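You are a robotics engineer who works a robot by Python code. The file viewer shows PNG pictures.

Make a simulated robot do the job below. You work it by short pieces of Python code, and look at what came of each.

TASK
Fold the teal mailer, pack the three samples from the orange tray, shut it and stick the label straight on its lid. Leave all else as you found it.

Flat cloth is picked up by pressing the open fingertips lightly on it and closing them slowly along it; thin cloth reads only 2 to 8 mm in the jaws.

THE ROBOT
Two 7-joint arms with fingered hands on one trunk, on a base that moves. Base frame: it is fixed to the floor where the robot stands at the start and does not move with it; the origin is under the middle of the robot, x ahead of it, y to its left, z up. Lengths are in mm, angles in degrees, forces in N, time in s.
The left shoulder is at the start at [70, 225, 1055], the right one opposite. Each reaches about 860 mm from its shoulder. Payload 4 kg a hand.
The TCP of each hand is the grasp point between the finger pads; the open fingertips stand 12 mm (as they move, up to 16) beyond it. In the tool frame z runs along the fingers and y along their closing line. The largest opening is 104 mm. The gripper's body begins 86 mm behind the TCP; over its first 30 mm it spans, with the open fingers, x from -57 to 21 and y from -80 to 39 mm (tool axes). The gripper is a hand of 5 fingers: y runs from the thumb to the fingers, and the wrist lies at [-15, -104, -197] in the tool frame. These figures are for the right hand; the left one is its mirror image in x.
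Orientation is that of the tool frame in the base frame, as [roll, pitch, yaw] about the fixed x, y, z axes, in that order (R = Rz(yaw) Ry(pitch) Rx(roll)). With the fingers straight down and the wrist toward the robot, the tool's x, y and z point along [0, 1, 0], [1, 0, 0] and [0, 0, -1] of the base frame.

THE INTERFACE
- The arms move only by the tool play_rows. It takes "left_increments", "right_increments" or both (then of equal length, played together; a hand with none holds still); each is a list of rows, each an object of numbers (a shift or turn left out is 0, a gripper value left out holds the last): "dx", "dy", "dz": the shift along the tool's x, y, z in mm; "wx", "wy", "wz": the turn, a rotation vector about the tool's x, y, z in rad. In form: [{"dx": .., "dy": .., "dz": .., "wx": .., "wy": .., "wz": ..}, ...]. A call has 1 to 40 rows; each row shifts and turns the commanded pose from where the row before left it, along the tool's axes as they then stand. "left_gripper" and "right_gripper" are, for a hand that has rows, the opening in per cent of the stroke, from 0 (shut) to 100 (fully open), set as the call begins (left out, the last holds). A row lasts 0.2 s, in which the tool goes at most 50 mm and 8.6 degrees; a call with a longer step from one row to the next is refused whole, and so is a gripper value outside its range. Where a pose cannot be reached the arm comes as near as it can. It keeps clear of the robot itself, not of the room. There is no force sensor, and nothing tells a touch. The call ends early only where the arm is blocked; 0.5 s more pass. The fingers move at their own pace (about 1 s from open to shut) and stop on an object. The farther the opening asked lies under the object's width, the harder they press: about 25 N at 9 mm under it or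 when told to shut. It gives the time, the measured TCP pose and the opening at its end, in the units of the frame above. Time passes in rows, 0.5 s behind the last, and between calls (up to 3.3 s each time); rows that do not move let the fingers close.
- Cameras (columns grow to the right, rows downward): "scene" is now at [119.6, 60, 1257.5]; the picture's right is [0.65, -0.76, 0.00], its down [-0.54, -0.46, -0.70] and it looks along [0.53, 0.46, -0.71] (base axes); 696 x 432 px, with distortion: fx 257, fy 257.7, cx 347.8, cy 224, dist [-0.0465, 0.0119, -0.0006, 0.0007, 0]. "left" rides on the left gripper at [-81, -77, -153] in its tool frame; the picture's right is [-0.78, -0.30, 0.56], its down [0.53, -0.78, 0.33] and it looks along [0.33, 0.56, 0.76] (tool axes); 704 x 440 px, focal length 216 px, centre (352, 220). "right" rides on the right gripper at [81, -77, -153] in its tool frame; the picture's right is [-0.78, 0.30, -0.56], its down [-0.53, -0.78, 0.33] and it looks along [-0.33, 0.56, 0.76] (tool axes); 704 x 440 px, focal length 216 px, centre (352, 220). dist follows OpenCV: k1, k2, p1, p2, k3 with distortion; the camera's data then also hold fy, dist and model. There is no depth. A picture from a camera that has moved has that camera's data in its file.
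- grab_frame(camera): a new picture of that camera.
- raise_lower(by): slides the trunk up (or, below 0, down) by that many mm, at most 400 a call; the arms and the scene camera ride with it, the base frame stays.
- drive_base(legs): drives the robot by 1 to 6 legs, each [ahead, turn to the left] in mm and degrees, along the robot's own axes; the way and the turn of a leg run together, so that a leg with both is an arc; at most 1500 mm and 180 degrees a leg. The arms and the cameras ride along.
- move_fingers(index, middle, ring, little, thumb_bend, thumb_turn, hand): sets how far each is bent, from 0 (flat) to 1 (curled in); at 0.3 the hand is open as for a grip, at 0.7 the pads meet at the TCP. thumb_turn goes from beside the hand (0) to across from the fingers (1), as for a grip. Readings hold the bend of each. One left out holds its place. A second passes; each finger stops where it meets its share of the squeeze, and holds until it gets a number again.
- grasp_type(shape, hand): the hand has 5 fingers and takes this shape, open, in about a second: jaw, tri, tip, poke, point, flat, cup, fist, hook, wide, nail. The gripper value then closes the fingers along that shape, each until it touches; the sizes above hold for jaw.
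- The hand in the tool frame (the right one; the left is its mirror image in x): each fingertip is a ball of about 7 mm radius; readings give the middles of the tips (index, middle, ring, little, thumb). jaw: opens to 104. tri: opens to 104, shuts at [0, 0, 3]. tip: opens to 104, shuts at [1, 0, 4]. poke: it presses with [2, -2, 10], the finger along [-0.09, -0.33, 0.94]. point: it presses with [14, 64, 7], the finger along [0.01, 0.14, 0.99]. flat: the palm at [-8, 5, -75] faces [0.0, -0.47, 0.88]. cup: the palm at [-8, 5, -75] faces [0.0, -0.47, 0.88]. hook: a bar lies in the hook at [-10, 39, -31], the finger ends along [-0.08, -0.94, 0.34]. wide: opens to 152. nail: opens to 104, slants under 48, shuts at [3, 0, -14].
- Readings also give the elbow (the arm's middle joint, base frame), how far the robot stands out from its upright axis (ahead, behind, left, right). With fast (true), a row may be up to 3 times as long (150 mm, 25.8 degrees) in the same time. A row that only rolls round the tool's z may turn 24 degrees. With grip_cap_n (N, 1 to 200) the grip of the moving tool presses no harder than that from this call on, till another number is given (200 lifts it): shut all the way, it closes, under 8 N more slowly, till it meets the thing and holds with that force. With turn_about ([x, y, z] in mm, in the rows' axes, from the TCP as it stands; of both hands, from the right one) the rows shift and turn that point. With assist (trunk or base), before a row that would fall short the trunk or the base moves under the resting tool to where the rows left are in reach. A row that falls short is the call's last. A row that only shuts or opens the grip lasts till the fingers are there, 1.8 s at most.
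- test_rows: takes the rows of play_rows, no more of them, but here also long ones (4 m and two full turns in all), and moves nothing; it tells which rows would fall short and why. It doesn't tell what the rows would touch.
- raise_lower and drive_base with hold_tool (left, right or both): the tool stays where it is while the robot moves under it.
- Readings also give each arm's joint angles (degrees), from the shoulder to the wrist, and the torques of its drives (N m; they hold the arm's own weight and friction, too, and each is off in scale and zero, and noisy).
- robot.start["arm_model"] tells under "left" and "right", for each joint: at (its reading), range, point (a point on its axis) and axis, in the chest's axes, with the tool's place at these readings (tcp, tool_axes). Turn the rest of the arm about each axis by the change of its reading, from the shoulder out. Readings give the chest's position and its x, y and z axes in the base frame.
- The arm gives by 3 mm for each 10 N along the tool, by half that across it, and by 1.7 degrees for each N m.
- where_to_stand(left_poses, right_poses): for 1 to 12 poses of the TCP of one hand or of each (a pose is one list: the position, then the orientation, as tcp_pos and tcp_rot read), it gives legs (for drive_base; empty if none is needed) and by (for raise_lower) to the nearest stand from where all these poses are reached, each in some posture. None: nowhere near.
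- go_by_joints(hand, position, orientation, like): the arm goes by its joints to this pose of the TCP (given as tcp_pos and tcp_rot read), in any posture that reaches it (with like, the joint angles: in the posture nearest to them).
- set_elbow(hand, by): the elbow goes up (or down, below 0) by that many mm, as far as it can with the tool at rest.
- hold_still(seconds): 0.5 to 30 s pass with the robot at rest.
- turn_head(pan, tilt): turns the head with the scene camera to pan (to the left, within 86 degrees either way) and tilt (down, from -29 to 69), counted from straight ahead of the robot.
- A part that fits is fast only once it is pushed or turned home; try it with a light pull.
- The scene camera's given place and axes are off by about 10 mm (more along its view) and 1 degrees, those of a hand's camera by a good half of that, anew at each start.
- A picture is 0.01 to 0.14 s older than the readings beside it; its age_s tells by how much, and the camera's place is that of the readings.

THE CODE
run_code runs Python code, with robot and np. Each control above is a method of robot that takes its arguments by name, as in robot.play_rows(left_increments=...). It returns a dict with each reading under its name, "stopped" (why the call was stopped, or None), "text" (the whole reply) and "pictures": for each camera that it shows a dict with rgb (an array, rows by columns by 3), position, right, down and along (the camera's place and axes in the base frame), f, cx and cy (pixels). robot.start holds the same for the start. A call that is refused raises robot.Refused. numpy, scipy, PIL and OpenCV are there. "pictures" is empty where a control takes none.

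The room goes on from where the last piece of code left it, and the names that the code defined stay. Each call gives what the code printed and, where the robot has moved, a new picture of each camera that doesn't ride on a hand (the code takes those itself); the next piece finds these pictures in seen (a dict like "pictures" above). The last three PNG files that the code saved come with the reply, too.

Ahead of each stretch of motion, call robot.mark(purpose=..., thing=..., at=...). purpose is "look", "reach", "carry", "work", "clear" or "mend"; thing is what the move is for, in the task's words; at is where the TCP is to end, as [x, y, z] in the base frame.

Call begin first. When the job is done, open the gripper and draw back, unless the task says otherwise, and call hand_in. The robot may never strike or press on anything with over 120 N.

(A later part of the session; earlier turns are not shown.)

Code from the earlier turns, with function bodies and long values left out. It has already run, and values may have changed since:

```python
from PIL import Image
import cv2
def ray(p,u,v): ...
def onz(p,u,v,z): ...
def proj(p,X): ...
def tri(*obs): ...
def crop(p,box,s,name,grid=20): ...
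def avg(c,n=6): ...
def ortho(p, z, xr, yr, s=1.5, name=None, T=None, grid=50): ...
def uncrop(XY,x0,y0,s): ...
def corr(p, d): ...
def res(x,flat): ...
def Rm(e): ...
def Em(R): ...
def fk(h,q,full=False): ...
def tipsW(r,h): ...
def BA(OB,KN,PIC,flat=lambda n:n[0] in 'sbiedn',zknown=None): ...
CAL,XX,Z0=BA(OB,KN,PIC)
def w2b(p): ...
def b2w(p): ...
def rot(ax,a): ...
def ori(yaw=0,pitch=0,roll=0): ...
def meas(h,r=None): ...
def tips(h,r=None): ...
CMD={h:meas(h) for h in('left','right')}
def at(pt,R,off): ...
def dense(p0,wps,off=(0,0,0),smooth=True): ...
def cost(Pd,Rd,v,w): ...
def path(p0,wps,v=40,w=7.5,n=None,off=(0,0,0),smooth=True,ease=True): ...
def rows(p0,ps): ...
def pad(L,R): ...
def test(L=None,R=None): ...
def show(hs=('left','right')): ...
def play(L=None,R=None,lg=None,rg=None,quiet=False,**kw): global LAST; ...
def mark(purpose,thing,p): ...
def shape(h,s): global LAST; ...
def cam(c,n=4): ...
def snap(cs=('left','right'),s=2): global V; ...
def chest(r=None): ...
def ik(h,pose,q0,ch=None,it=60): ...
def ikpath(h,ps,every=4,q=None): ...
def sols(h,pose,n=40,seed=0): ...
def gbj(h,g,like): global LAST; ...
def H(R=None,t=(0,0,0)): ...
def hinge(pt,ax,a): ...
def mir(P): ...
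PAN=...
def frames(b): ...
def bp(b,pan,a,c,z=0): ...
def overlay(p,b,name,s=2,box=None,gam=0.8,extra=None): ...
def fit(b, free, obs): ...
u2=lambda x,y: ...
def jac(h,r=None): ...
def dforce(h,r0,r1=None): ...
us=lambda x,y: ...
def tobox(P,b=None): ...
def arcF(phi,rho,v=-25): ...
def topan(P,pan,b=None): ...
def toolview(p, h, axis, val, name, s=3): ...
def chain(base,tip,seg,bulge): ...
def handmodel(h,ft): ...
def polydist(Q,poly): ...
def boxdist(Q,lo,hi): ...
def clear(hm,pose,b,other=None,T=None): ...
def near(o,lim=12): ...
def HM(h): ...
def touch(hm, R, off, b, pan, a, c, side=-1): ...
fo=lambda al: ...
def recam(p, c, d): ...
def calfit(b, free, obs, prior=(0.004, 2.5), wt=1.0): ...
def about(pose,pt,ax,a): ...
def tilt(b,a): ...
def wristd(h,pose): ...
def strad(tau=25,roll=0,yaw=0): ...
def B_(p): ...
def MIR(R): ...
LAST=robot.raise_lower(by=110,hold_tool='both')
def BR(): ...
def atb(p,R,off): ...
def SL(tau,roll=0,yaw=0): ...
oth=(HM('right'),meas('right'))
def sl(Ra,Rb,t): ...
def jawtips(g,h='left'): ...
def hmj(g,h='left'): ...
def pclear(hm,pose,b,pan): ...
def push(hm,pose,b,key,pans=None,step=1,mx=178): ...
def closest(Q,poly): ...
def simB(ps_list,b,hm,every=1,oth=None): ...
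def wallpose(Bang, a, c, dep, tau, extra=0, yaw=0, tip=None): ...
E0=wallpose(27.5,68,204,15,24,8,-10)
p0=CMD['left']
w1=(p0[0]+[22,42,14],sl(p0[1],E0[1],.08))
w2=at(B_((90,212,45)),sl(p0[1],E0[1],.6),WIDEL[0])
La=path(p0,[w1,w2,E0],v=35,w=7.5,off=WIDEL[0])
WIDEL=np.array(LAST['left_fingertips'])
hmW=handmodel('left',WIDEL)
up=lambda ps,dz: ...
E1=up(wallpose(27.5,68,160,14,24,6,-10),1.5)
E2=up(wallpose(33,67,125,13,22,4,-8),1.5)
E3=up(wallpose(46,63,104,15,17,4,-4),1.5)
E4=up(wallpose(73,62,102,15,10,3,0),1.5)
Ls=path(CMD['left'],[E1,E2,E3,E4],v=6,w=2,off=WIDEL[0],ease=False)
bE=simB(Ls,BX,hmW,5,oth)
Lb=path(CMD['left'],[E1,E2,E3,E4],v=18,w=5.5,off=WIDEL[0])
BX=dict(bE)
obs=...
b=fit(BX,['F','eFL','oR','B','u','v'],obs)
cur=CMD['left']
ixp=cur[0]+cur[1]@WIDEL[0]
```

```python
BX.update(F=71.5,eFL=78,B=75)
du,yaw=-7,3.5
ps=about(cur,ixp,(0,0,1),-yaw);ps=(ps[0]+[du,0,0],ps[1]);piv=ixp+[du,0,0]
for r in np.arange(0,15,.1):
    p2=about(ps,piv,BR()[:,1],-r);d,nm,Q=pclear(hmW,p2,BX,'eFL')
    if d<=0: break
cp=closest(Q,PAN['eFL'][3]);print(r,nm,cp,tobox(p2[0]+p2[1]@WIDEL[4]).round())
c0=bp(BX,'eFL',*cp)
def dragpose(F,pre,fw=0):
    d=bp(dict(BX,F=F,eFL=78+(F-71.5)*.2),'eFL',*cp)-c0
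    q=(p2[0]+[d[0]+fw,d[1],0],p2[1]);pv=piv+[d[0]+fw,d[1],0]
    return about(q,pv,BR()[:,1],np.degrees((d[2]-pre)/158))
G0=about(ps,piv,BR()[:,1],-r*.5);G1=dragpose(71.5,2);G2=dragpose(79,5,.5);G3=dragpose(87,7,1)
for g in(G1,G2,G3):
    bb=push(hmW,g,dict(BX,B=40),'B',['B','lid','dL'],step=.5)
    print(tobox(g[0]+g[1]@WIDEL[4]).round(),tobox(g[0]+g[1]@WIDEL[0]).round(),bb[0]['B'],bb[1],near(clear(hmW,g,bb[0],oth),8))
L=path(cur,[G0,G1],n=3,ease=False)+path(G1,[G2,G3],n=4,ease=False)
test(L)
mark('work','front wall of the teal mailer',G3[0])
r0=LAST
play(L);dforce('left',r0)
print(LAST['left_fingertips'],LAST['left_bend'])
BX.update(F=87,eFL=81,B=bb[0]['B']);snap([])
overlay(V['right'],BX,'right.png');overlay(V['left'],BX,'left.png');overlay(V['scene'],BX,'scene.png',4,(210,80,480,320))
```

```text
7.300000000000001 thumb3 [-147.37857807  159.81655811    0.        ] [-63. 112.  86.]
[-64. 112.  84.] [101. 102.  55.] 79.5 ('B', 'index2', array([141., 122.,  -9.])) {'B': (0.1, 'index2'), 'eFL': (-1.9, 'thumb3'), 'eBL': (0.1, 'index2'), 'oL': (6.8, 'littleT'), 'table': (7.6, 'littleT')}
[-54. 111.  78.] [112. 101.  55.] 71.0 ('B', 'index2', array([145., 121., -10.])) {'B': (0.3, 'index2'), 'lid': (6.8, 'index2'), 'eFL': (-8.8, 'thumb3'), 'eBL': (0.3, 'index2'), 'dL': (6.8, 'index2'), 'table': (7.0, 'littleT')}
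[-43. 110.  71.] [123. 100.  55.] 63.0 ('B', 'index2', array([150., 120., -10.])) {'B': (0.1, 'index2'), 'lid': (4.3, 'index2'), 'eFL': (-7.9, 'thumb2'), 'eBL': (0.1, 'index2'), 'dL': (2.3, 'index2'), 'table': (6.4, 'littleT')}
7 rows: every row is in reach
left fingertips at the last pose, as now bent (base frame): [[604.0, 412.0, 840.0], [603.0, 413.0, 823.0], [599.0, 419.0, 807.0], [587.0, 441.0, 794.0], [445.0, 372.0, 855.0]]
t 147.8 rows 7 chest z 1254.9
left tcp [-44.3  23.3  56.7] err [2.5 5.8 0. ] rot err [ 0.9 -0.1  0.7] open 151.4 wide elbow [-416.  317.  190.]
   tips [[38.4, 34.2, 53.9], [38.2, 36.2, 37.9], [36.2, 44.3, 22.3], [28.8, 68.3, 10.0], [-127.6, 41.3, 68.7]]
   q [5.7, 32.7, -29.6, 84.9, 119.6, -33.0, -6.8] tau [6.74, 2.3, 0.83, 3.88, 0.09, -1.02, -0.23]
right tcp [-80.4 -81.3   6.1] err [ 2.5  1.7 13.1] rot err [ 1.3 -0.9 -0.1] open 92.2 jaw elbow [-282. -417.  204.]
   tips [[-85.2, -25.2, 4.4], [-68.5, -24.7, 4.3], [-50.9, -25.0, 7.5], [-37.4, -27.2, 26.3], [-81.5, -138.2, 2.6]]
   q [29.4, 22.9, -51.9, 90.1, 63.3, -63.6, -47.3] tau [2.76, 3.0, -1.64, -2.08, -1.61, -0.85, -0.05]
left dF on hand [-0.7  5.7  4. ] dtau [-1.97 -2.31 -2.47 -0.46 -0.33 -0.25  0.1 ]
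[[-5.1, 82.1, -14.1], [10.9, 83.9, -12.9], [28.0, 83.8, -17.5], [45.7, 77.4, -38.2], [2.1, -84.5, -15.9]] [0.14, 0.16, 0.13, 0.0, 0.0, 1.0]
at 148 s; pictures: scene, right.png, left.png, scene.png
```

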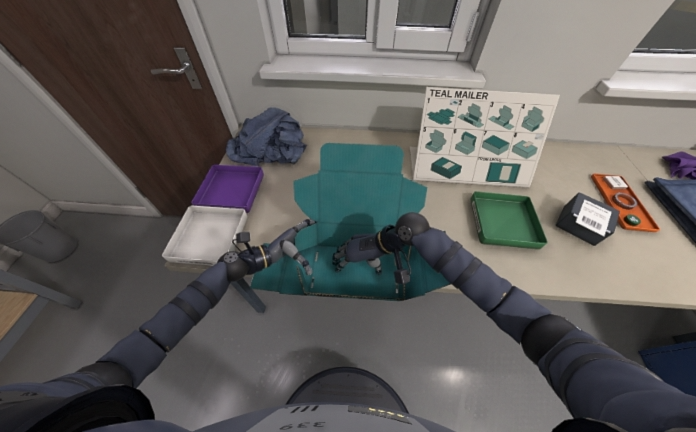

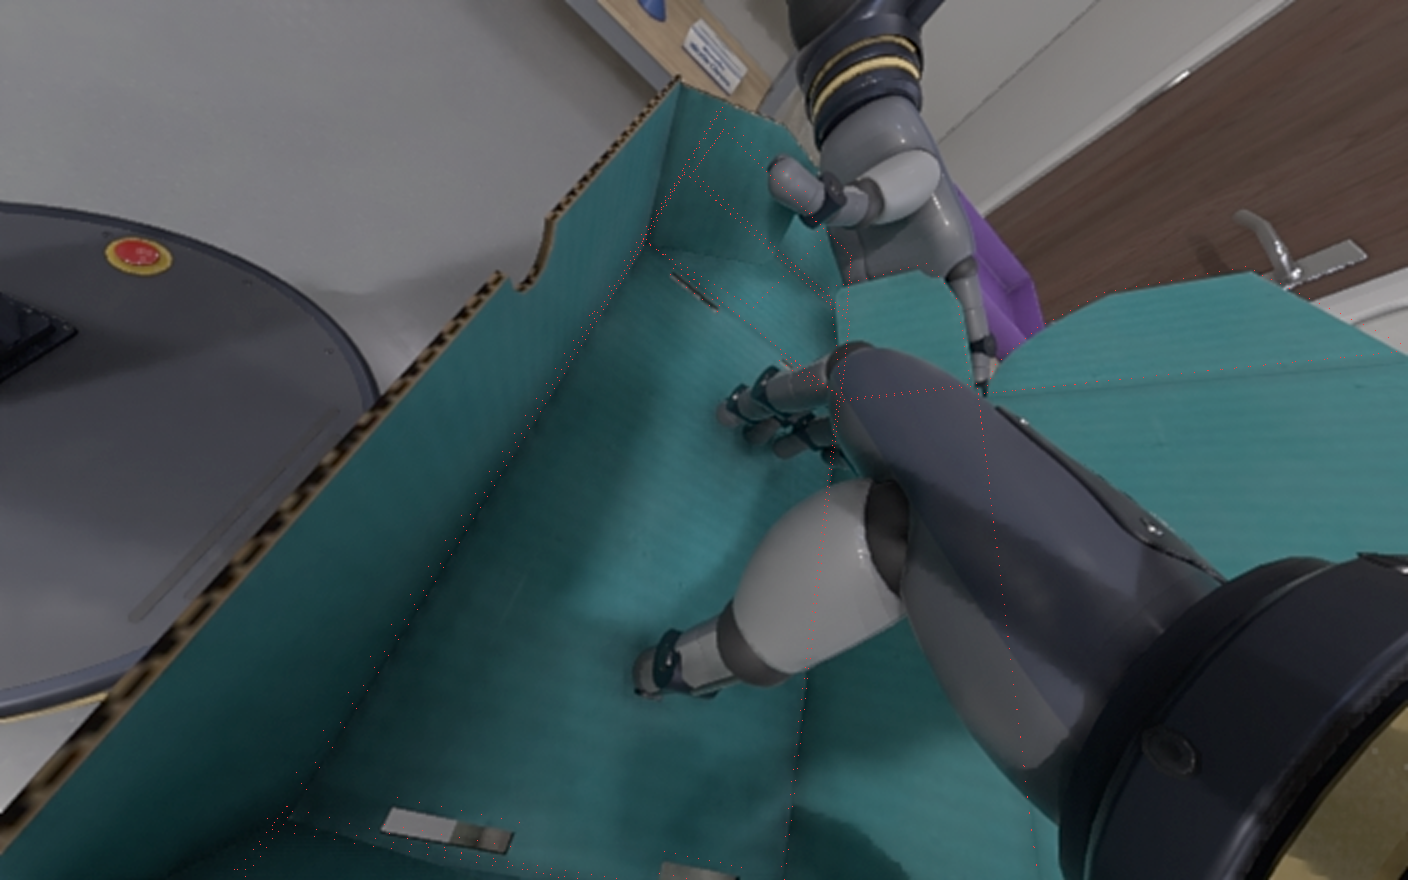

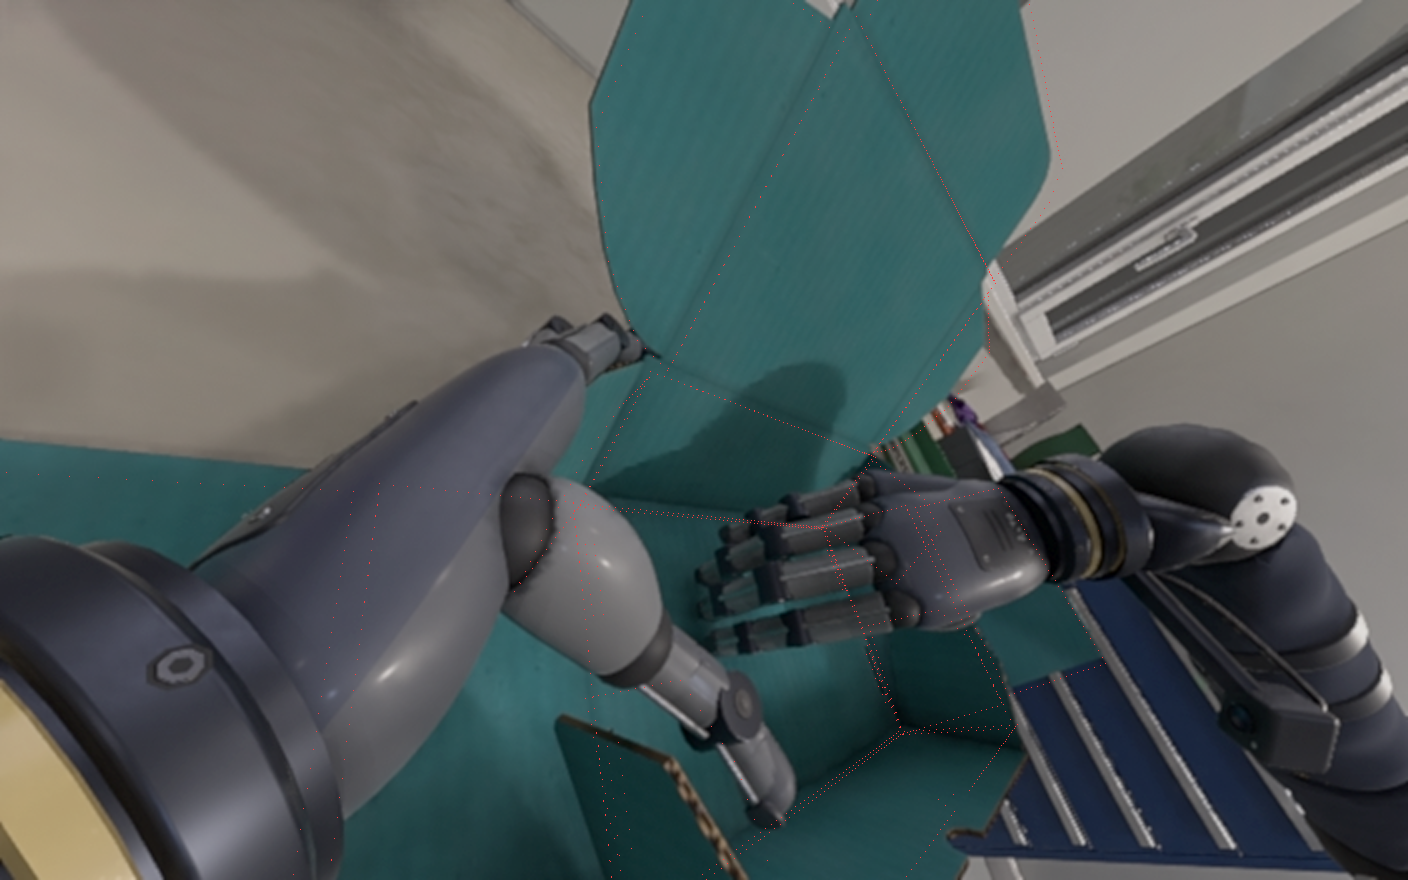

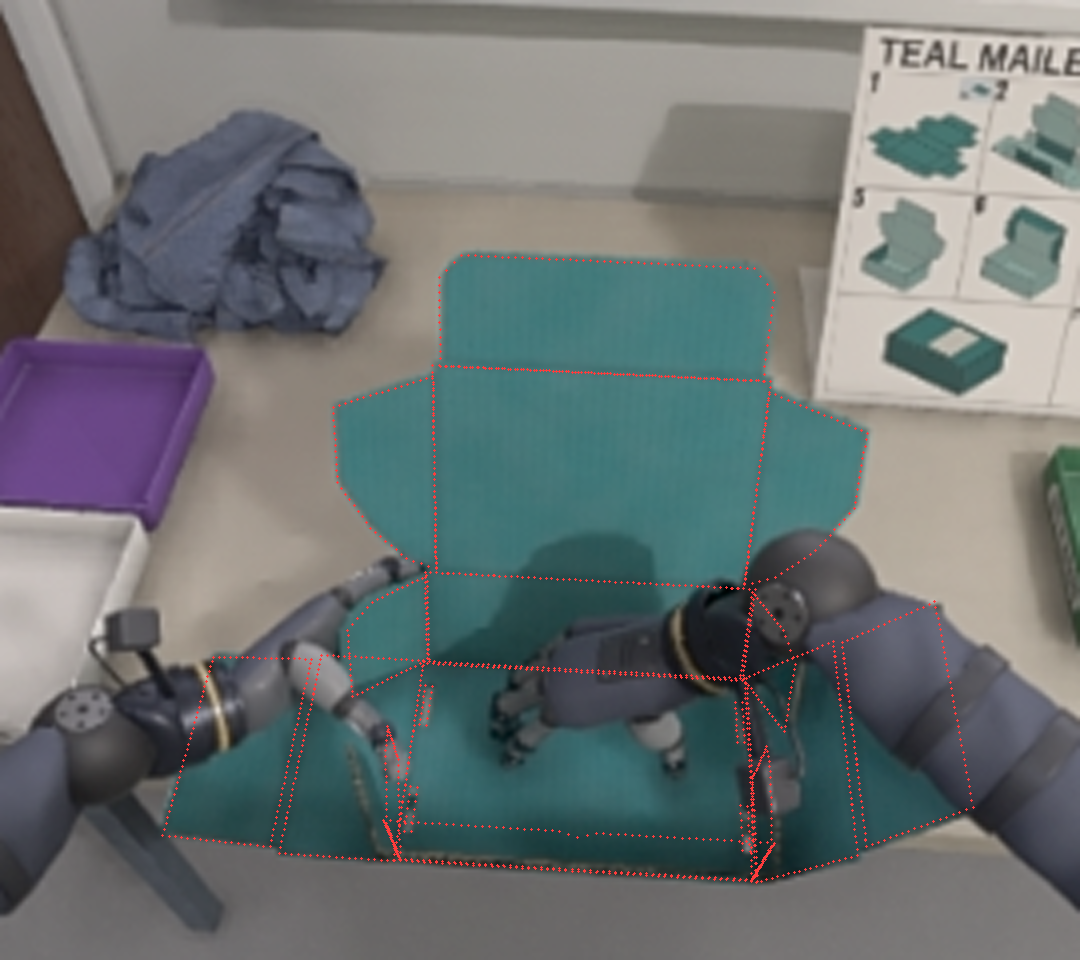

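```python
BX.update(F=73.5,eFL=63,B=63,eBL=40)
def mix(gf,gt):
    t=jawtips(gf);t[4]=jawtips(gt)[4];return t
t100=jawtips(100)
res=[]
for tau in(15,25,35,45):
  for roll in(14,20,26):
    for yaw in(-10,0,10):
      for ut in(0,10):
        ps=atb((ut,96,7.5),SL(tau,roll,yaw),t100[4]);hm=handmodel('left',t100)
        b1,h1=push(hm,ps,dict(BX,B=45),'B',['B'],step=1,mx=110)
        for gf in range(100,0,-6):
            hm2=handmodel('left',mix(gf,100));b2,h2=push(hm2,ps,dict(BX,B=60),'B',['B'],step=1.5,mx=110)
            if b2['B']>=86: break
        b1,_=push(hm,ps,dict(b1,eBL=20),'eBL',step=3);b2,_=push(hm2,ps,dict(b2,eBL=20),'eBL',step=3)
        o1=clear(hm,ps,b1,oth);o2=clear(hm2,ps,b2)
        for o in(o1,o2): [o.pop(k) for k in('B','eBL','base','table')]
        m=min(min(v[0] for v in o1.values()),min(v[0] for v in o2.values()))
        res.append((m,tau,roll,yaw,ut,b1['B'],h1 and (h1[1],h1[2]),gf,h2 and (h2[1],h2[2]),b2['eBL'],near(o1,8),near(o2,8)))
for r in sorted(res,key=lambda r:-r[0])[:22]: print(r)
```

```text
(10.2, 25, 14, 10, 0, 79, ('index1', array([139., 121., -11.])), 46, ('indexT', array([113.,  78.,  -9.])), 110, {}, {})
(9.3, 25, 14, 0, 10, 66, ('index2', array([139., 120., -11.])), 22, ('indexT', array([109.,  93., -10.])), 116, {}, {})
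(8.6, 25, 14, 0, 0, 75, ('index2', array([134., 120., -11.])), 46, ('indexT', array([113.,  93.,  -9.])), 35, {}, {})
(8.1, 25, 20, -10, 10, 66, ('index2', array([144., 125.,  -6.])), 34, ('indexT', array([120., 106., -10.])), 23, {}, {})
(7.9, 35, 14, 0, 0, 79, ('index1', array([140., 125.,  -8.])), 46, ('indexT', array([113.,  92.,  -9.])), 32, {'dL': (7.9, 'index1')}, {})
(7.8, 25, 20, 0, 0, 81, ('index2', array([142., 120., -10.])), 52, ('indexT', array([123.,  93.,  -9.])), 29, {'dL': (7.8, 'index1')}, {})
(7.7, 45, 14, -10, 0, 73, ('index2', array([135., 124.,  -8.])), 46, ('indexT', array([112., 107., -10.])), 26, {}, {'oL': (7.7, 'littleT')})
(7.5, 25, 20, -10, 0, 74, ('index2', array([140., 125.,  -6.])), 58, ('index3', array([127., 113., -10.])), 29, {'eFL': (7.5, 'thumb1')}, {'eFL': (7.5, 'thumb1')})
(7.2, 25, 14, 10, 10, 70, ('index1', array([143., 121., -11.])), 28, ('indexT', array([111.,  79.,  -9.])), 116, {'lid': (7.2, 'index1'), 'dL': (7.4, 'index1')}, {})
(7.2, 35, 20, -10, 0, 77, ('index2', array([141., 123.,  -9.])), 58, ('index2', array([134., 120., -10.])), 29, {'eFL': (7.2, 'thumb1')}, {'eFL': (7.2, 'thumb1')})
(5.7, 25, 14, -10, 10, 56, ('index3', array([138., 122.,  -8.])), 28, ('indexT', array([111., 106., -10.])), 29, {}, {'oL': (5.7, 'littleT')})
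(5.7, 35, 20, -10, 10, 69, ('index2', array([145., 123.,  -9.])), 34, ('indexT', array([119., 106.,  -9.])), 23, {'dL': (5.7, 'index2')}, {})
(5.6, 35, 14, 0, 10, 71, ('index1', array([144., 125.,  -8.])), 22, ('indexT', array([109.,  92.,  -9.])), 26, {'dL': (5.6, 'index1')}, {})
(5.3, 25, 20, 0, 10, 73, ('index2', array([146., 120., -10.])), 34, ('indexT', array([120.,  93.,  -9.])), 29, {'lid': (6.5, 'index2'), 'dL': (5.3, 'index1')}, {})
(4.8, 25, 20, 10, 0, 85, ('index1', array([146., 122., -11.])), 58, ('indexT', array([124.,  78.,  -9.])), 110, {'lid': (6.2, 'index1'), 'dL': (4.8, 'index1')}, {'dL': (6.3, 'index1')})
(4.4, 25, 26, -10, 0, 45, None, 70, ('index3', array([141., 118.,  -9.])), 29, {'eFL': (4.4, 'thumb1')}, {'eFL': (4.4, 'thumb1'), 'dL': (5.2, 'index2')})
(4.3, 35, 14, -10, 10, 60, ('index2', array([138., 124.,  -8.])), 28, ('indexT', array([110., 106., -10.])), 23, {}, {'oL': (4.3, 'littleT')})
(4.3, 45, 14, -10, 10, 64, ('index2', array([140., 124.,  -8.])), 22, ('indexT', array([108., 104., -10.])), 20, {}, {'dL': (6.3, 'index1'), 'oL': (4.3, 'littleT')})
(3.7, 35, 14, -10, 0, 69, ('index2', array([133., 124.,  -8.])), 46, ('indexT', array([112., 107., -10.])), 23, {}, {'oL': (3.7, 'littleT')})
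(3.5, 25, 14, -10, 0, 65, ('index3', array([132., 122.,  -8.])), 46, ('indexT', array([113., 108.,  -9.])), 29, {}, {'oL': (3.5, 'littleT')})
(2.6, 25, 20, 10, 10, 77, ('index1', array([149., 122., -11.])), 34, ('indexT', array([120.,  79., -10.])), 116, {'lid': (5.0, 'index1'), 'dL': (2.6, 'index1')}, {})
(1.5, 25, 26, -10, 10, 74, ('index2', array([151., 124.,  -7.])), 46, ('indexT', array([131., 107., -10.])), 20, {'lid': (6.4, 'index3'), 'dL': (1.5, 'index2')}, {'dL': (7.6, 'index2')})
at 148 s; pictures: none, as the robot has not moved
```

```python
hm100=handmodel('left',t100)
Rq=SL(25,19,-7)
PIN=atb((7,88,7.5),Rq,t100[4])
b1,h1=push(hm100,PIN,dict(BX,B=45),'B',['B','lid','dL'],step=1,mx=110);b1,h2=push(hm100,PIN,dict(b1,eBL=20),'eBL',step=2)
print(b1['B'],h1,b1['eBL'],h2,near(clear(hm100,PIN,b1,oth),14),tobox(PIN[0]+PIN[1]@t100[0]).round(),round(wristd('left',PIN)))
for gf in(80,60,50,40,30):
    hm2=handmodel('left',mix(gf,100));b2,h2=push(hm2,PIN,dict(BX,B=60),'B',['B'],step=1,mx=110);print(gf,b2['B'],h2)
cur=CMD['left']
m1=at(B_((-5,96,55)),sl(cur[1],PIN[1],.4),t100[4]);m2=at(B_((7,88,22)),sl(cur[1],PIN[1],.9),t100[4])
L=path(cur,[m1,m2,PIN],v=25,w=6,ease=False)
for ps in L:
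    bb,h=push(hm100,ps,dict(BX,B=45),'B',['B','lid','dL'],step=1,mx=110)
    print(tobox(ps[0]+ps[1]@t100[4]).round(),tobox(ps[0]+ps[1]@t100[0]).round(),bb['B'],h,{k:v for k,v in near(clear(hm100,ps,bb,oth),8).items() if k not in('B','eBL')})
ikpath('left',L,2);test(L)
```

```text
76 ('B', 'index2', array([142., 124.,  -9.])) 46 ('eBL', 'palm', array([141., 193., -11.])) {'base': (0.0, 'thumbT'), 'B': (0.8, 'index2'), 'lid': (9.8, 'index2'), 'eBL': (0.3, 'palm'), 'dL': (9.0, 'index1'), 'oL': (13.1, 'thumb2'), 'table': (2.5, 'thumbT')} [117.  99.  51.] 506
80 75 ('B', 'index2', array([142., 123.,  -9.]))
60 79 ('B', 'index2', array([138., 119., -10.]))
50 82 ('B', 'index2', array([135., 118., -11.]))
40 86 ('B', 'indexT', array([120.,  95.,  -9.]))
30 93 ('B', 'indexT', array([117.,  94., -10.]))
[-14.  95.  61.] [106.  91.  60.] 82 ('B', 'index2', array([148., 120., -10.])) {'lid': (4.7, 'index2'), 'dL': (3.2, 'index1')}
[-7. 96. 57.] [112.  96.  65.] 80 ('dL', 'index1', array([156., 134.,  -8.])) {'lid': (6.9, 'index2'), 'dL': (0.4, 'index1')}
[-2. 95. 51.] [116.  98.  68.] 81 ('dL', 'index1', array([161., 139.,  -8.])) {'dL': (0.2, 'index1')}
[ 3. 91. 41.] [119.  98.  67.] 81 ('dL', 'index1', array([161., 137.,  -9.])) {'dL': (0.2, 'index1')}
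[ 6. 89. 28.] [120.  98.  63.] 80 ('dL', 'index1', array([156., 136.,  -7.])) {'dL': (0.6, 'index1')}
[ 7. 88.  8.] [117.  99.  51.] 76 ('B', 'index2', array([142., 124.,  -9.])) {'base': (0.0, 'thumbT'), 'table': (2.5, 'thumbT')}
0 [  4.  30. -25.  85. 116. -33. -10.] 0.0 elbow [-427.  305.  180.]
2 [  0.  25. -19.  87. 109. -32. -17.] 0.0 elbow [-443.  280.  167.]
4 [ -3.  17. -12.  86. 106. -32. -31.] 0.0 elbow [-459.  239.  151.]
5 [ -4.  12.  -7.  83. 107. -34. -42.] 0.0 elbow [-467.  211.  145.]
6 rows: every row is in reach
left fingertips at the last pose, as now bent (base frame): [[613.0, 433.0, 849.0], [615.0, 441.0, 835.0], [614.0, 452.0, 822.0], [601.0, 475.0, 813.0], [469.0, 370.0, 791.0]]
at 148 s; pictures: scene
```

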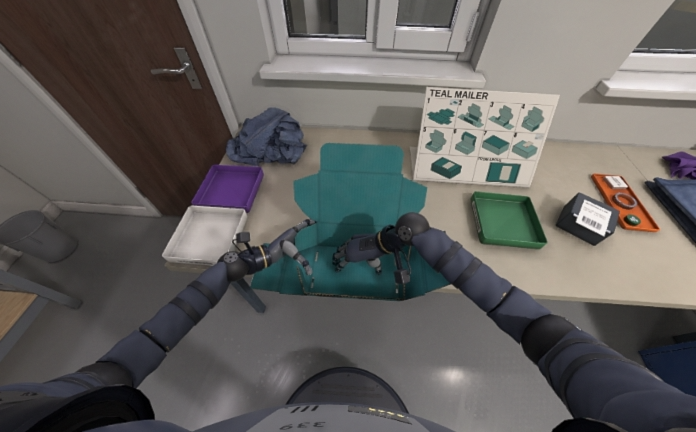

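```python
Rq=SL(20,17,-9)
PIN=atb((7,87,7.5),Rq,t100[4])
b1,h1=push(hm100,PIN,dict(BX,B=45),'B',['B','lid','dL'],step=1,mx=110);b1,h2=push(hm100,PIN,dict(b1,eBL=20),'eBL',step=2)
print(b1['B'],h1,b1['eBL'],h2,near(clear(hm100,PIN,b1,oth),14),tobox(PIN[0]+PIN[1]@t100[0]).round(),round(wristd('left',PIN)))
for gf in(60,50,40,30):
    hm2=handmodel('left',mix(gf,100));b2,h2=push(hm2,PIN,dict(BX,B=60),'B',['B'],step=1,mx=110);print(gf,b2['B'],h2)
m1=at(B_((114,97,50)),sl(cur[1],PIN[1],.25),t100[0]);m2=at(B_((118,100,49)),sl(cur[1],PIN[1],.8),t100[0])
PINp=(PIN[0]+[0,0,-11],PIN[1])
L=path(cur,[m1,m2,PIN],v=25,w=6,ease=False)+path(PIN,[PINp],n=2)
for ps in L:
    bb,h=push(hm100,ps,dict(BX,B=45),'B',['B','lid','dL'],step=1,mx=110)
    print(tobox(ps[0]+ps[1]@t100[4]).round(),tobox(ps[0]+ps[1]@t100[0]).round(),bb['B'],h,{k:v for k,v in near(clear(hm100,ps,bb,oth),8).items() if k not in('B','eBL')})
test(L)
```

```text
71 ('B', 'index2', array([137., 124.,  -9.])) 44 ('eBL', 'palm', array([131., 194., -12.])) {'base': (0.0, 'thumbT'), 'B': (0.8, 'index2'), 'lid': (12.4, 'index2'), 'eBL': (0.2, 'palm'), 'oL': (4.0, 'palm'), 'sL': (4.0, 'palm'), 'iL': (5.0, 'palm'), 'table': (2.5, 'thumbT')} [118. 103.  48.] 517
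60 76 ('B', 'index2', array([132., 118., -10.]))
50 80 ('B', 'index2', array([129., 117., -11.]))
40 85 ('B', 'indexT', array([117.,  97., -10.]))
30 92 ('B', 'indexT', array([115.,  96., -10.]))
[-7. 98. 50.] [112.  96.  51.] 73 ('B', 'index2', array([140., 120., -10.])) {'table': (3.5, 'littleT')}
[-2. 96. 39.] [116.  98.  49.] 70 ('B', 'index2', array([140., 122.,  -9.])) {'oL': (7.5, 'palm'), 'sL': (7.5, 'palm'), 'table': (3.0, 'littleT')}
[ 0. 91. 29.] [118.  99.  49.] 70 ('B', 'index2', array([140., 122.,  -9.])) {'oL': (7.0, 'palm'), 'sL': (7.1, 'palm'), 'table': (4.2, 'littleT')}
[ 3. 88. 19.] [118. 100.  49.] 71 ('B', 'index2', array([139., 122.,  -9.])) {'oL': (6.2, 'palm'), 'sL': (6.2, 'palm'), 'iL': (7.8, 'palm'), 'table': (5.5, 'littleT')}
[ 7. 87.  8.] [118. 103.  48.] 71 ('B', 'index2', array([137., 124.,  -9.])) {'base': (0.0, 'thumbT'), 'oL': (4.0, 'palm'), 'sL': (4.0, 'palm'), 'iL': (5.0, 'palm'), 'table': (2.5, 'thumbT')}
[ 7. 87.  2.] [118. 103.  42.] 69 ('B', 'index2', array([133., 124.,  -9.])) {'base': (-5.5, 'thumbT'), 'oL': (-1.5, 'palm'), 'sL': (-1.5, 'palm'), 'iL': (-0.4, 'palm'), 'table': (-3.0, 'thumbT')}
[ 7. 87. -3.] [118. 103.  37.] 66 ('B', 'index2', array([128., 124.,  -8.])) {'base': (-8.9, 'thumb3'), 'oL': (-7.0, 'palm'), 'sL': (-7.0, 'palm'), 'iL': (-5.7, 'palm'), 'table': (-8.5, 'thumbT')}
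7 rows: every row is in reach
left fingertips at the last pose, as now bent (base frame): [[612.0, 438.0, 832.0], [614.0, 444.0, 818.0], [614.0, 455.0, 804.0], [600.0, 477.0, 793.0], [470.0, 369.0, 780.0]]
at 148 s; pictures: scene
```

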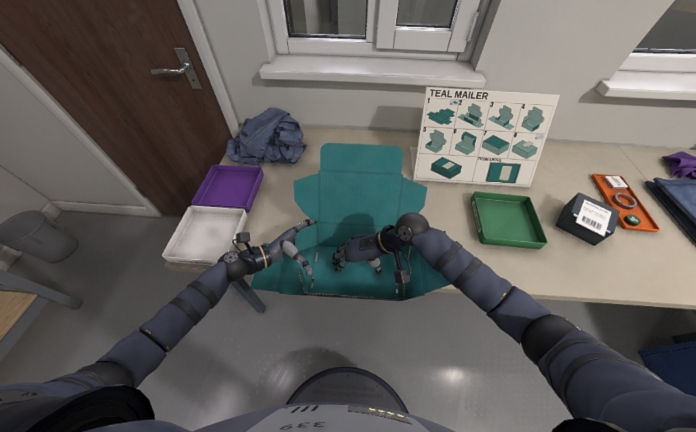

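```python
Rq=SL(25,16,-9)
PIN=atb((7,87,7.5),Rq,t100[4])
b1,h1=push(hm100,PIN,dict(BX,B=45),'B',['B','lid','dL'],step=1,mx=110)
print(b1['B'],h1,near(clear(hm100,PIN,b1,oth),14))
m1=at(B_((114,97,51)),sl(cur[1],PIN[1],.3),t100[0]);m2=at(B_((118,100,49)),sl(cur[1],PIN[1],.8),t100[0])
PINp=(PIN[0]+[0,0,-10],PIN[1])
L=path(cur,[m1,m2,PIN],v=25,w=6,ease=False)+path(PIN,[PINp],n=2)
print([min(v[0] for k,v in clear(hm100,ps,b1,oth).items() if k in('table','oL','sL','iL','hand','eFL')) for ps in L])
mark('work','floor and back wall of the teal mailer',PINp[0])
r0=LAST
play(L,lg=68.5);dforce('left',r0)
print(LAST['left_fingertips'],LAST['left_bend'])
BX.update(B=b1['B']-2);snap([])
overlay(V['right'],BX,'right.png');overlay(V['left'],BX,'left.png');overlay(V['scene'],BX,'scene.png',4,(210,80,480,320))
```

```text
71 ('B', 'index2', array([138., 123.,  -9.])) {'base': (0.0, 'thumbT'), 'B': (0.4, 'index2'), 'lid': (12.5, 'index2'), 'eBL': (-7.5, 'palm'), 'dL': (13.3, 'index2'), 'oL': (11.1, 'palm'), 'sL': (11.1, 'palm'), 'iL': (11.9, 'palm'), 'table': (2.5, 'thumbT')}
[5.8, 5.2, 6.1, 7.4, 7.9, 2.5, -2.5, -7.5]
t 150.1 rows 8 chest z 1254.7
left tcp [-20.2  35.3  22.8] err [1.8 9.4 8.5] rot err [ 1.  -0.9  0.6] open 115.9 wide elbow [-461.  245.  156.]
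   tips [[46.9, 52.2, 52.8], [33.6, 46.2, 27.3], [42.3, 60.2, 17.8], [36.6, 83.2, 11.2], [-76.1, 24.7, 6.7]]
   q [-3.1, 18.4, -15.4, 83.3, 116.2, -24.7, -43.3] tau [-2.11, -0.87, -5.23, -0.58, -1.71, -1.77, -0.31]
right tcp [-80.8 -81.5   6.3] err [ 2.1  1.5 13.3] rot err [ 1.7 -1.1  0.1] open 92.7 jaw elbow [-285. -412.  204.]
   tips [[-85.8, -25.4, 4.9], [-68.5, -24.1, 4.5], [-51.6, -25.1, 8.2], [-38.1, -27.3, 27.0], [-81.7, -138.3, 2.4]]
   q [29.3, 22.9, -51.9, 89.7, 63.4, -63.4, -47.8] tau [2.31, 2.34, -2.08, -1.31, -1.02, -0.72, 0.05]
left dF on hand [ 2.8  9.1 14.1] dtau [-8.85 -3.17 -6.06 -4.46 -1.8  -0.75 -0.08]
[[-5.6, 74.9, -7.5], [11.0, 53.8, 4.4], [27.5, 61.7, -1.2], [43.1, 58.4, -19.9], [-1.3, -59.1, -0.4]] [0.2, 0.34, 0.29, 0.28, 0.38, 0.97]
at 150 s; pictures: scene, right.png, left.png, scene.png
```

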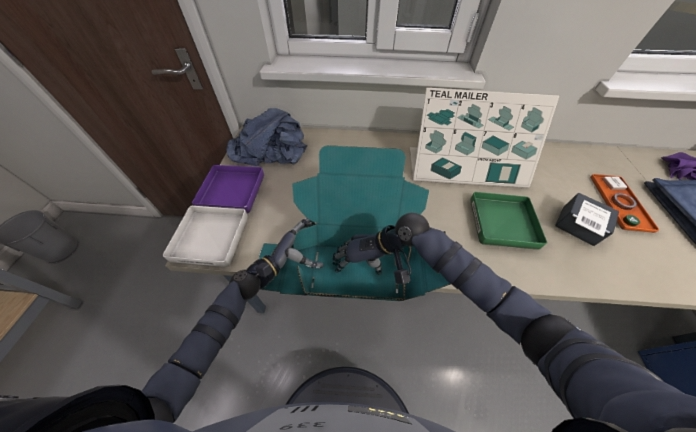

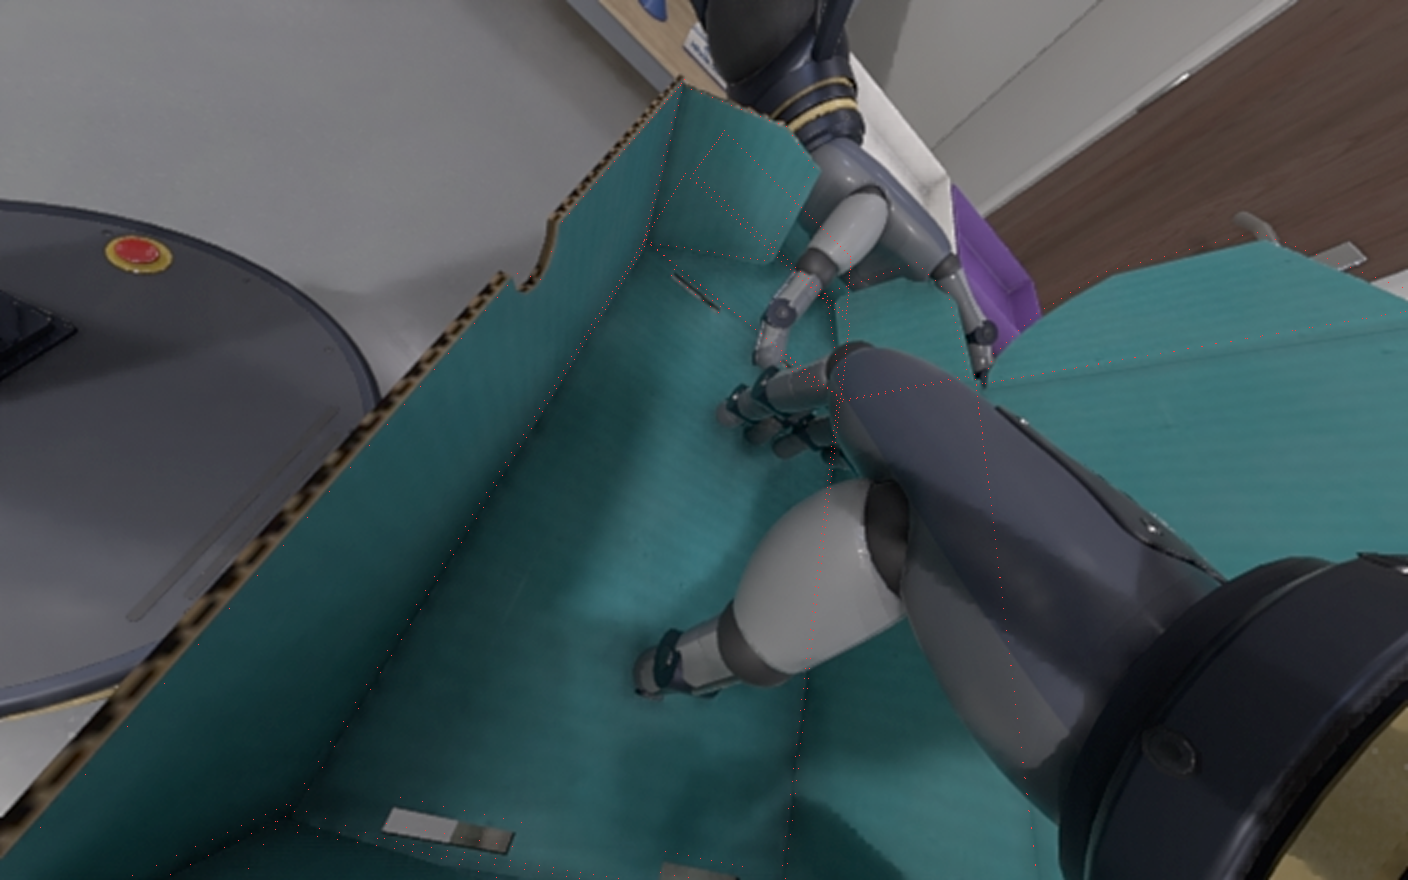

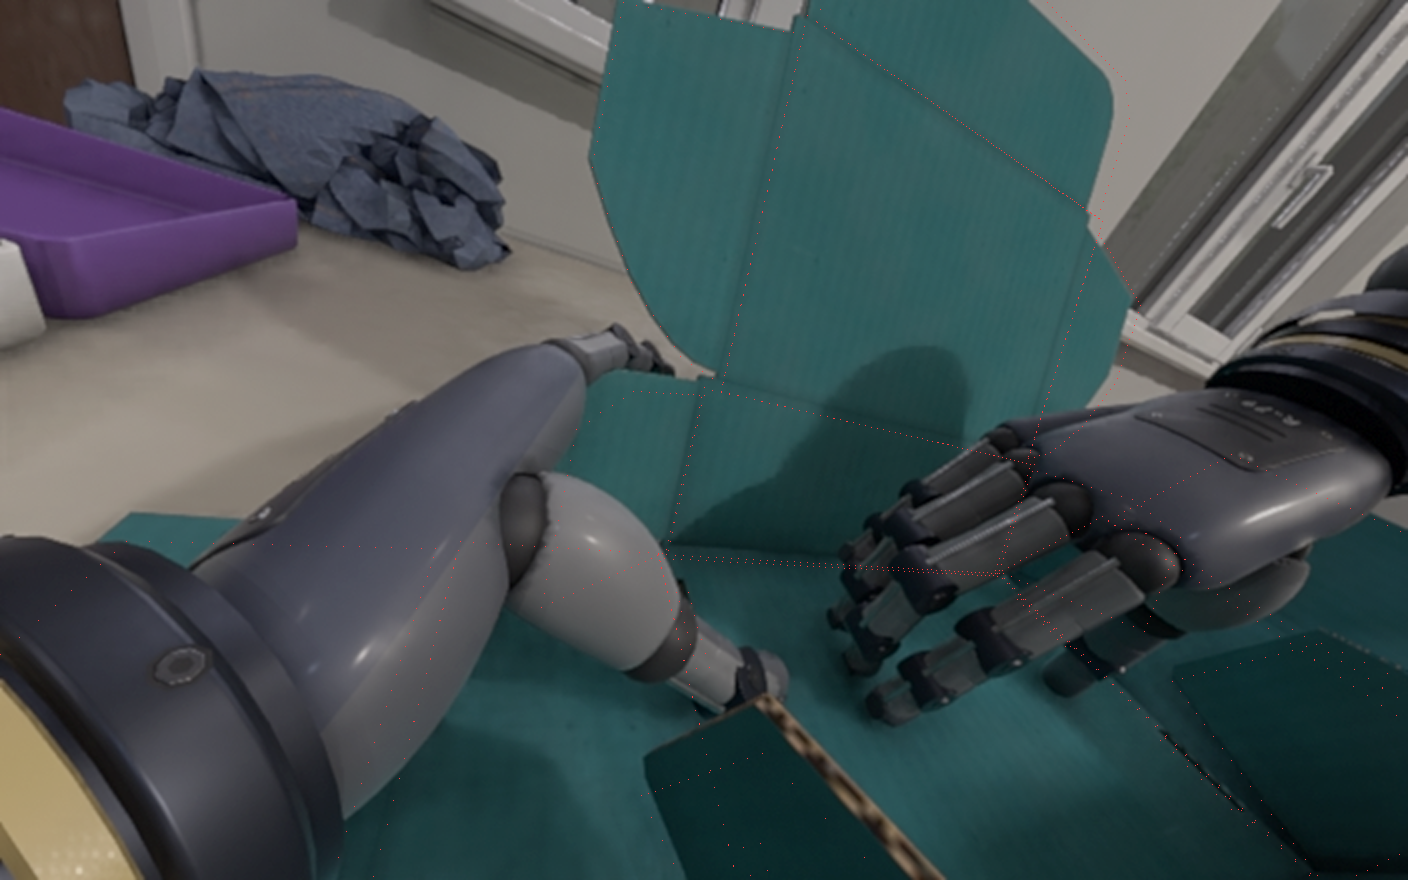

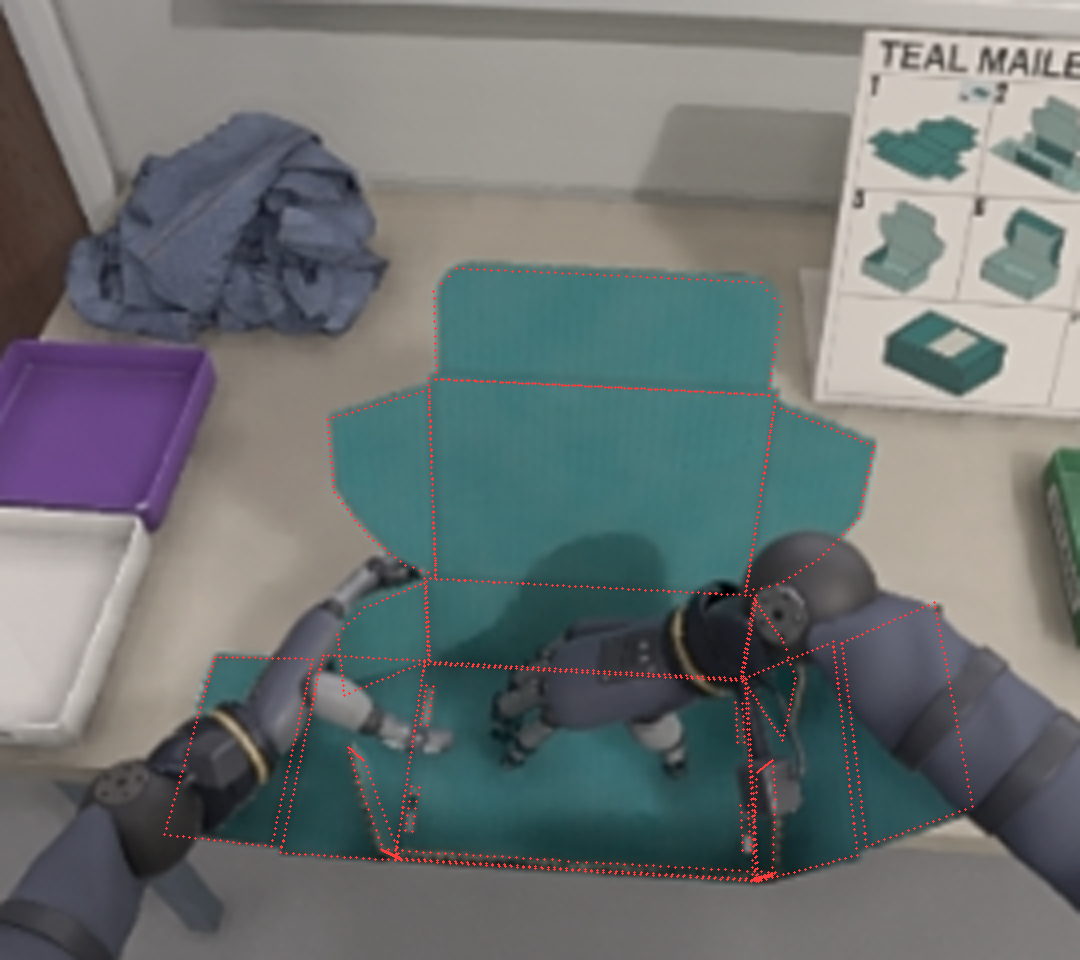

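```python
obs=[(V['right'],'dL',271,176,u2(1262,239)),(V['right'],'dL',218,176,u2(1116,275)),(V['right'],'eBL',80,188,u2(835,298)),(V['right'],'eBL',134,188,u2(905,279)),(V['left'],'dL',218,176,u2(591,160)),(V['left'],'B',153,117,u2(699,377)),(V['left'],'B',76.5,117,u2(668,540))]
b=fit(BX,['B','eBL'],obs[:4]);fit(BX,['B','u','v'],obs[4:])
BX.update(B=b['B'],eBL=b['eBL'])
print(pclear(HM('left'),meas('left'),BX,'eBL'),pclear(HM('left'),meas('left'),BX,'B'))
def fb(bend):
    # finger tip (y,z) for a bend, from readings
    bb=[0,.14,.2,.3,.34,.5,.7,.8];return np.interp(bend,bb,[103,83.4,74.9,59.3,53.8,32,7,-3]),np.interp(bend,bb,[-35,-15.2,-7.5,3,4.4,8,4,-3])
def ftips(f,tg,h='left'):
    t=jawtips(tg,'right');y,z=fb(f)
    t[0,1:]=y,z;t[1,1:]=y+.5,z+1;t[2,1:]=y+1,z-3.5;t[3,1:]=10+(y-7)*.9,z-17-(y-7)*.1
    if h=='left': t[:,0]*=-1
    return t
res=[]
for tau in(20,26):
  for roll in(14,19,24):
    for yaw in(-16,-8,0,8):
      for f1 in(.4,.48):
        t1=ftips(f1,100);hm1=handmodel('left',t1)
        R=SL(tau,roll,yaw);off=R@(t1[0]-t1[4])
        # thumb on the floor, index tip at c=104 on the wall at 72 deg
        z=7+off[2];u=76.5+z/np.tan(np.radians(72))+10.5/np.sin(np.radians(72));th=np.array([u,104,z])-off
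        ps=atb(th,R,t1[4]);b1,h1=push(hm1,ps,dict(BX,B=55),'B',['B'],step=1,mx=110)
        for f2 in np.arange(f1,.8,.02):
            hm2=handmodel('left',ftips(f2,100));b2,h2=push(hm2,ps,dict(BX,B=70),'B',['B'],step=1.5,mx=110)
            if b2['B']>=86: break
        e1=pclear(hm1,ps,dict(b1,eBL=30),'eBL');e2=pclear(hm2,ps,dict(b2,eBL=30),'eBL')
        o=clear(hm1,ps,b1,oth);[o.pop(k) for k in('B','eBL','base','table')]
        res.append((round(min(e1[0],e2[0]),1),tau,roll,yaw,f1,th.round(),b1['B'],h1 and h1[2][:2],round(f2,2),h2 and h2[2][:2],e1[1],e2[1],near(o,8)))
for r in sorted(res,key=lambda r:-r[0])[:30]: print(r)
```

```text
{'B': 67.9, 'eBL': 26.9} res [3.7 5.3 1.2 9.2]
{'B': 71.4, 'u': -72.2, 'v': -73.8} res [0.6 0.2 4.3]
(np.float64(-5.826827934361887), 'index1', array([143.0181271 , 181.95442831,  -3.55159493])) (np.float64(19.901370014918303), 'middle3', array([123.37362806, 123.26346138, -29.37295771]))
(np.float64(0.7), 26, 24, 0, 0.48, array([ 18., 111.,   7.]), 77, array([137., 118.]), np.float64(0.6), array([130., 119.]), 'index2', 'index2', {'oL': (3.0, 'thumb3')})
(np.float64(0.6), 20, 24, 0, 0.4, array([ 11., 109.,   7.]), 77, array([140., 119.]), np.float64(0.5), array([132., 117.]), 'index2', 'index2', {'oL': (3.4, 'thumb3'), 'iL': (3.7, 'wrist')})
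(np.float64(0.5), 20, 19, 0, 0.48, array([ 13., 110.,   7.]), 76, array([129., 119.]), np.float64(0.6), array([116., 105.]), 'index2', 'thumb1', {'oL': (2.6, 'thumb3'), 'iL': (6.5, 'palm')})
(np.float64(0.5), 20, 24, -8, 0.48, array([19., 98.,  7.]), 78, array([136., 119.]), np.float64(0.58), array([130., 118.]), 'index2', 'index2', {'oL': (7.3, 'thumb3'), 'iL': (-0.2, 'wrist')})
(np.float64(0.5), 26, 19, -8, 0.48, array([12., 98.,  7.]), 80, array([130., 122.]), np.float64(0.54), array([127., 122.]), 'index2', 'index2', {})
(np.float64(0.5), 26, 19, 0, 0.48, array([ 12., 111.,   7.]), 77, array([129., 118.]), np.float64(0.58), array([124., 119.]), 'index2', 'index2', {'oL': (3.0, 'thumb3')})
(np.float64(0.5), 26, 24, -8, 0.48, array([18., 99.,  7.]), 80, array([137., 122.]), np.float64(0.56), array([133., 122.]), 'index2', 'index2', {})
(np.float64(0.5), 26, 24, 8, 0.4, array([ 12., 122.,   7.]), 76, array([141., 119.]), np.float64(0.52), array([132., 119.]), 'index2', 'index2', {'oL': (-0.5, 'thumbT'), 'white': (5.8, 'wrist')})
(np.float64(0.4), 20, 14, 0, 0.4, array([ -2., 109.,   7.]), 78, array([123., 119.]), np.float64(0.46), array([119., 118.]), 'index2', 'index2', {'oL': (3.2, 'thumb3'), 'sL': (0.3, 'palm'), 'iL': (-0.4, 'palm')})
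(np.float64(0.4), 20, 14, 0, 0.48, array([  8., 110.,   7.]), 76, array([121., 119.]), np.float64(0.56), array([116., 120.]), 'index2', 'index2', {'oL': (2.5, 'thumb3'), 'sL': (3.1, 'palm'), 'iL': (0.7, 'palm')})
(np.float64(0.3), 20, 19, 8, 0.4, array([  6., 122.,   7.]), 75, array([133., 119.]), np.float64(0.5), array([125., 119.]), 'index2', 'index2', {'oL': (-0.5, 'thumbT'), 'iL': (6.7, 'palm'), 'white': (-2.7, 'wrist')})
(np.float64(0.3), 26, 14, 0, 0.48, array([  7., 111.,   7.]), 77, array([121., 118.]), np.float64(0.56), array([117., 119.]), 'index2', 'index2', {'oL': (2.9, 'thumb3')})
(np.float64(0.2), 26, 14, 0, 0.4, array([ -2., 109.,   7.]), 79, array([125., 123.]), np.float64(0.46), array([119., 117.]), 'index2', 'index2', {'oL': (3.6, 'thumb3')})
(np.float64(0.2), 26, 14, 8, 0.4, array([ -0., 123.,   7.]), 77, array([124., 119.]), np.float64(0.48), array([119., 119.]), 'index2', 'index2', {'oL': (-0.5, 'thumbT')})
(np.float64(0.2), 26, 19, 8, 0.4, array([  5., 123.,   7.]), 76, array([133., 119.]), np.float64(0.5), array([126., 118.]), 'index2', 'index2', {'oL': (-0.5, 'thumbT')})
(np.float64(0.1), 20, 14, 8, 0.4, array([ -0., 123.,   7.]), 75, array([124., 119.]), np.float64(0.48), array([118., 119.]), 'index2', 'index2', {'oL': (-0.5, 'thumbT'), 'sL': (6.3, 'palm'), 'iL': (1.5, 'palm'), 'white': (-1.6, 'wrist')})
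(np.float64(0.1), 20, 19, 0, 0.4, array([  4., 109.,   7.]), 77, array([132., 119.]), np.float64(0.48), array([126., 117.]), 'index2', 'index2', {'oL': (3.3, 'thumb3'), 'sL': (7.3, 'palm'), 'iL': (6.3, 'palm')})
(np.float64(0.1), 26, 19, 0, 0.4, array([  4., 109.,   7.]), 79, array([134., 123.]), np.float64(0.48), array([128., 121.]), 'index2', 'index2', {'oL': (3.6, 'thumb3')})
(np.float64(0.1), 26, 24, 0, 0.4, array([ 10., 109.,   7.]), 78, array([142., 123.]), np.float64(0.5), array([135., 121.]), 'index2', 'index2', {'oL': (3.7, 'thumb3')})
(np.float64(0.0), 26, 19, -8, 0.4, array([ 4., 95.,  7.]), 82, array([133., 122.]), np.float64(0.44), array([130., 120.]), 'index1', 'index2', {})
(np.float64(-0.1), 20, 14, -8, 0.48, array([ 8., 98.,  7.]), 79, array([120., 119.]), np.float64(0.54), array([117., 118.]), 'palm', 'index2', {'oL': (1.9, 'little1'), 'sL': (-0.1, 'palm'), 'iL': (-0.4, 'palm')})
(np.float64(-0.1), 20, 24, 8, 0.4, array([ 12., 122.,   7.]), 75, array([141., 119.]), np.float64(0.54), array([130., 120.]), 'index2', 'thumb1', {'oL': (-0.5, 'thumbT'), 'iL': (6.8, 'wrist'), 'white': (-3.8, 'wrist')})
(np.float64(-0.3), 20, 19, -8, 0.48, array([13., 98.,  7.]), 78, array([128., 119.]), np.float64(0.56), array([123., 118.]), 'palm', 'index2', {'oL': (7.3, 'thumb3'), 'sL': (6.4, 'palm'), 'iL': (5.4, 'wrist')})
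(np.float64(-0.9), 26, 24, -8, 0.4, array([10., 96.,  7.]), 81, array([141., 121.]), np.float64(0.46), array([137., 120.]), 'index1', 'index2', {})
(np.float64(-1.0), 20, 24, -8, 0.4, array([11., 95.,  7.]), 80, array([140., 122.]), np.float64(0.48), array([134., 120.]), 'palm', 'index2', {'iL': (0.6, 'wrist')})
(np.float64(-1.7), 26, 14, -8, 0.48, array([ 7., 98.,  7.]), 80, array([122., 122.]), np.float64(0.54), array([117., 117.]), 'palm', 'index2', {})
(np.float64(-2.1), 20, 24, 0, 0.48, array([ 19., 110.,   7.]), 76, array([136., 119.]), np.float64(0.62), array([121., 106.]), 'index2', 'thumb1', {'oL': (2.6, 'thumb3'), 'iL': (4.1, 'wrist')})
(np.float64(-2.1), 26, 14, 8, 0.48, array([  9., 123.,   7.]), 75, array([122., 119.]), np.float64(0.58), array([109., 107.]), 'index2', 'thumb1', {'oL': (-0.5, 'thumbT')})
(np.float64(-2.2), 26, 19, -16, 0.48, array([14., 86.,  7.]), 83, array([129., 121.]), np.float64(0.52), array([127., 120.]), 'palm', 'palm', {})
(np.float64(-2.3), 26, 24, -16, 0.48, array([20., 87.,  7.]), 82, array([137., 121.]), np.float64(0.52), array([134., 120.]), 'index1', 'palm', {})
at 150 s; pictures: none, as the robot has not moved
```

```python
def handov(p,h,name,s,box,b=None,hm=None,pose=None):
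    C,r,nm=hm or HM(h);ps=pose or meas(h);W=ps[0]+C@ps[1].T
    overlay(p,b,name,s,box)
    im=np.array(Image.open(name));x0,y0=box[:2]
    for w,rr,n in zip(W,r,nm):
        if n in('wrist','cam'): continue
        d=(w-p['position'])@p['along']
        if d<15: continue
        u,v=proj(p,w)[0];c=(int((u-x0+.5)*s),int((v-y0+.5)*s))
        if n.endswith('T'): cv2.circle(im,c,int(rr/d*p['f']*s),(255,255,0),1)
        else: cv2.circle(im,c,1,(0,255,255),-1)
    Image.fromarray(im).save(name)
handov(V['right'],'left','a.png',6,(350,40,540,220),BX);handov(V['scene'],'left','b.png',10,(250,205,350,300),BX);handov(V['left'],'right','c.png',3,(260,140,704,440),BX)
print(CAL)
```

```text
{'left': array([ 5.80802509e-03, -8.32143036e-03, -3.25065488e-03, -4.17264081e-01,
       -6.10447156e-01,  8.67587247e+00]), 'right': array([-6.24916429e-03, -1.60303802e-02,  2.47869022e-03,  2.42773276e+00,
       -8.36789774e-01,  7.16516235e+00]), 'scene': array([ 0.00613096,  0.00351724, -0.01009628,  1.40750616, -2.99351528,
        0.23905321])}
at 150 s; pictures: a.png, b.png, c.png
```

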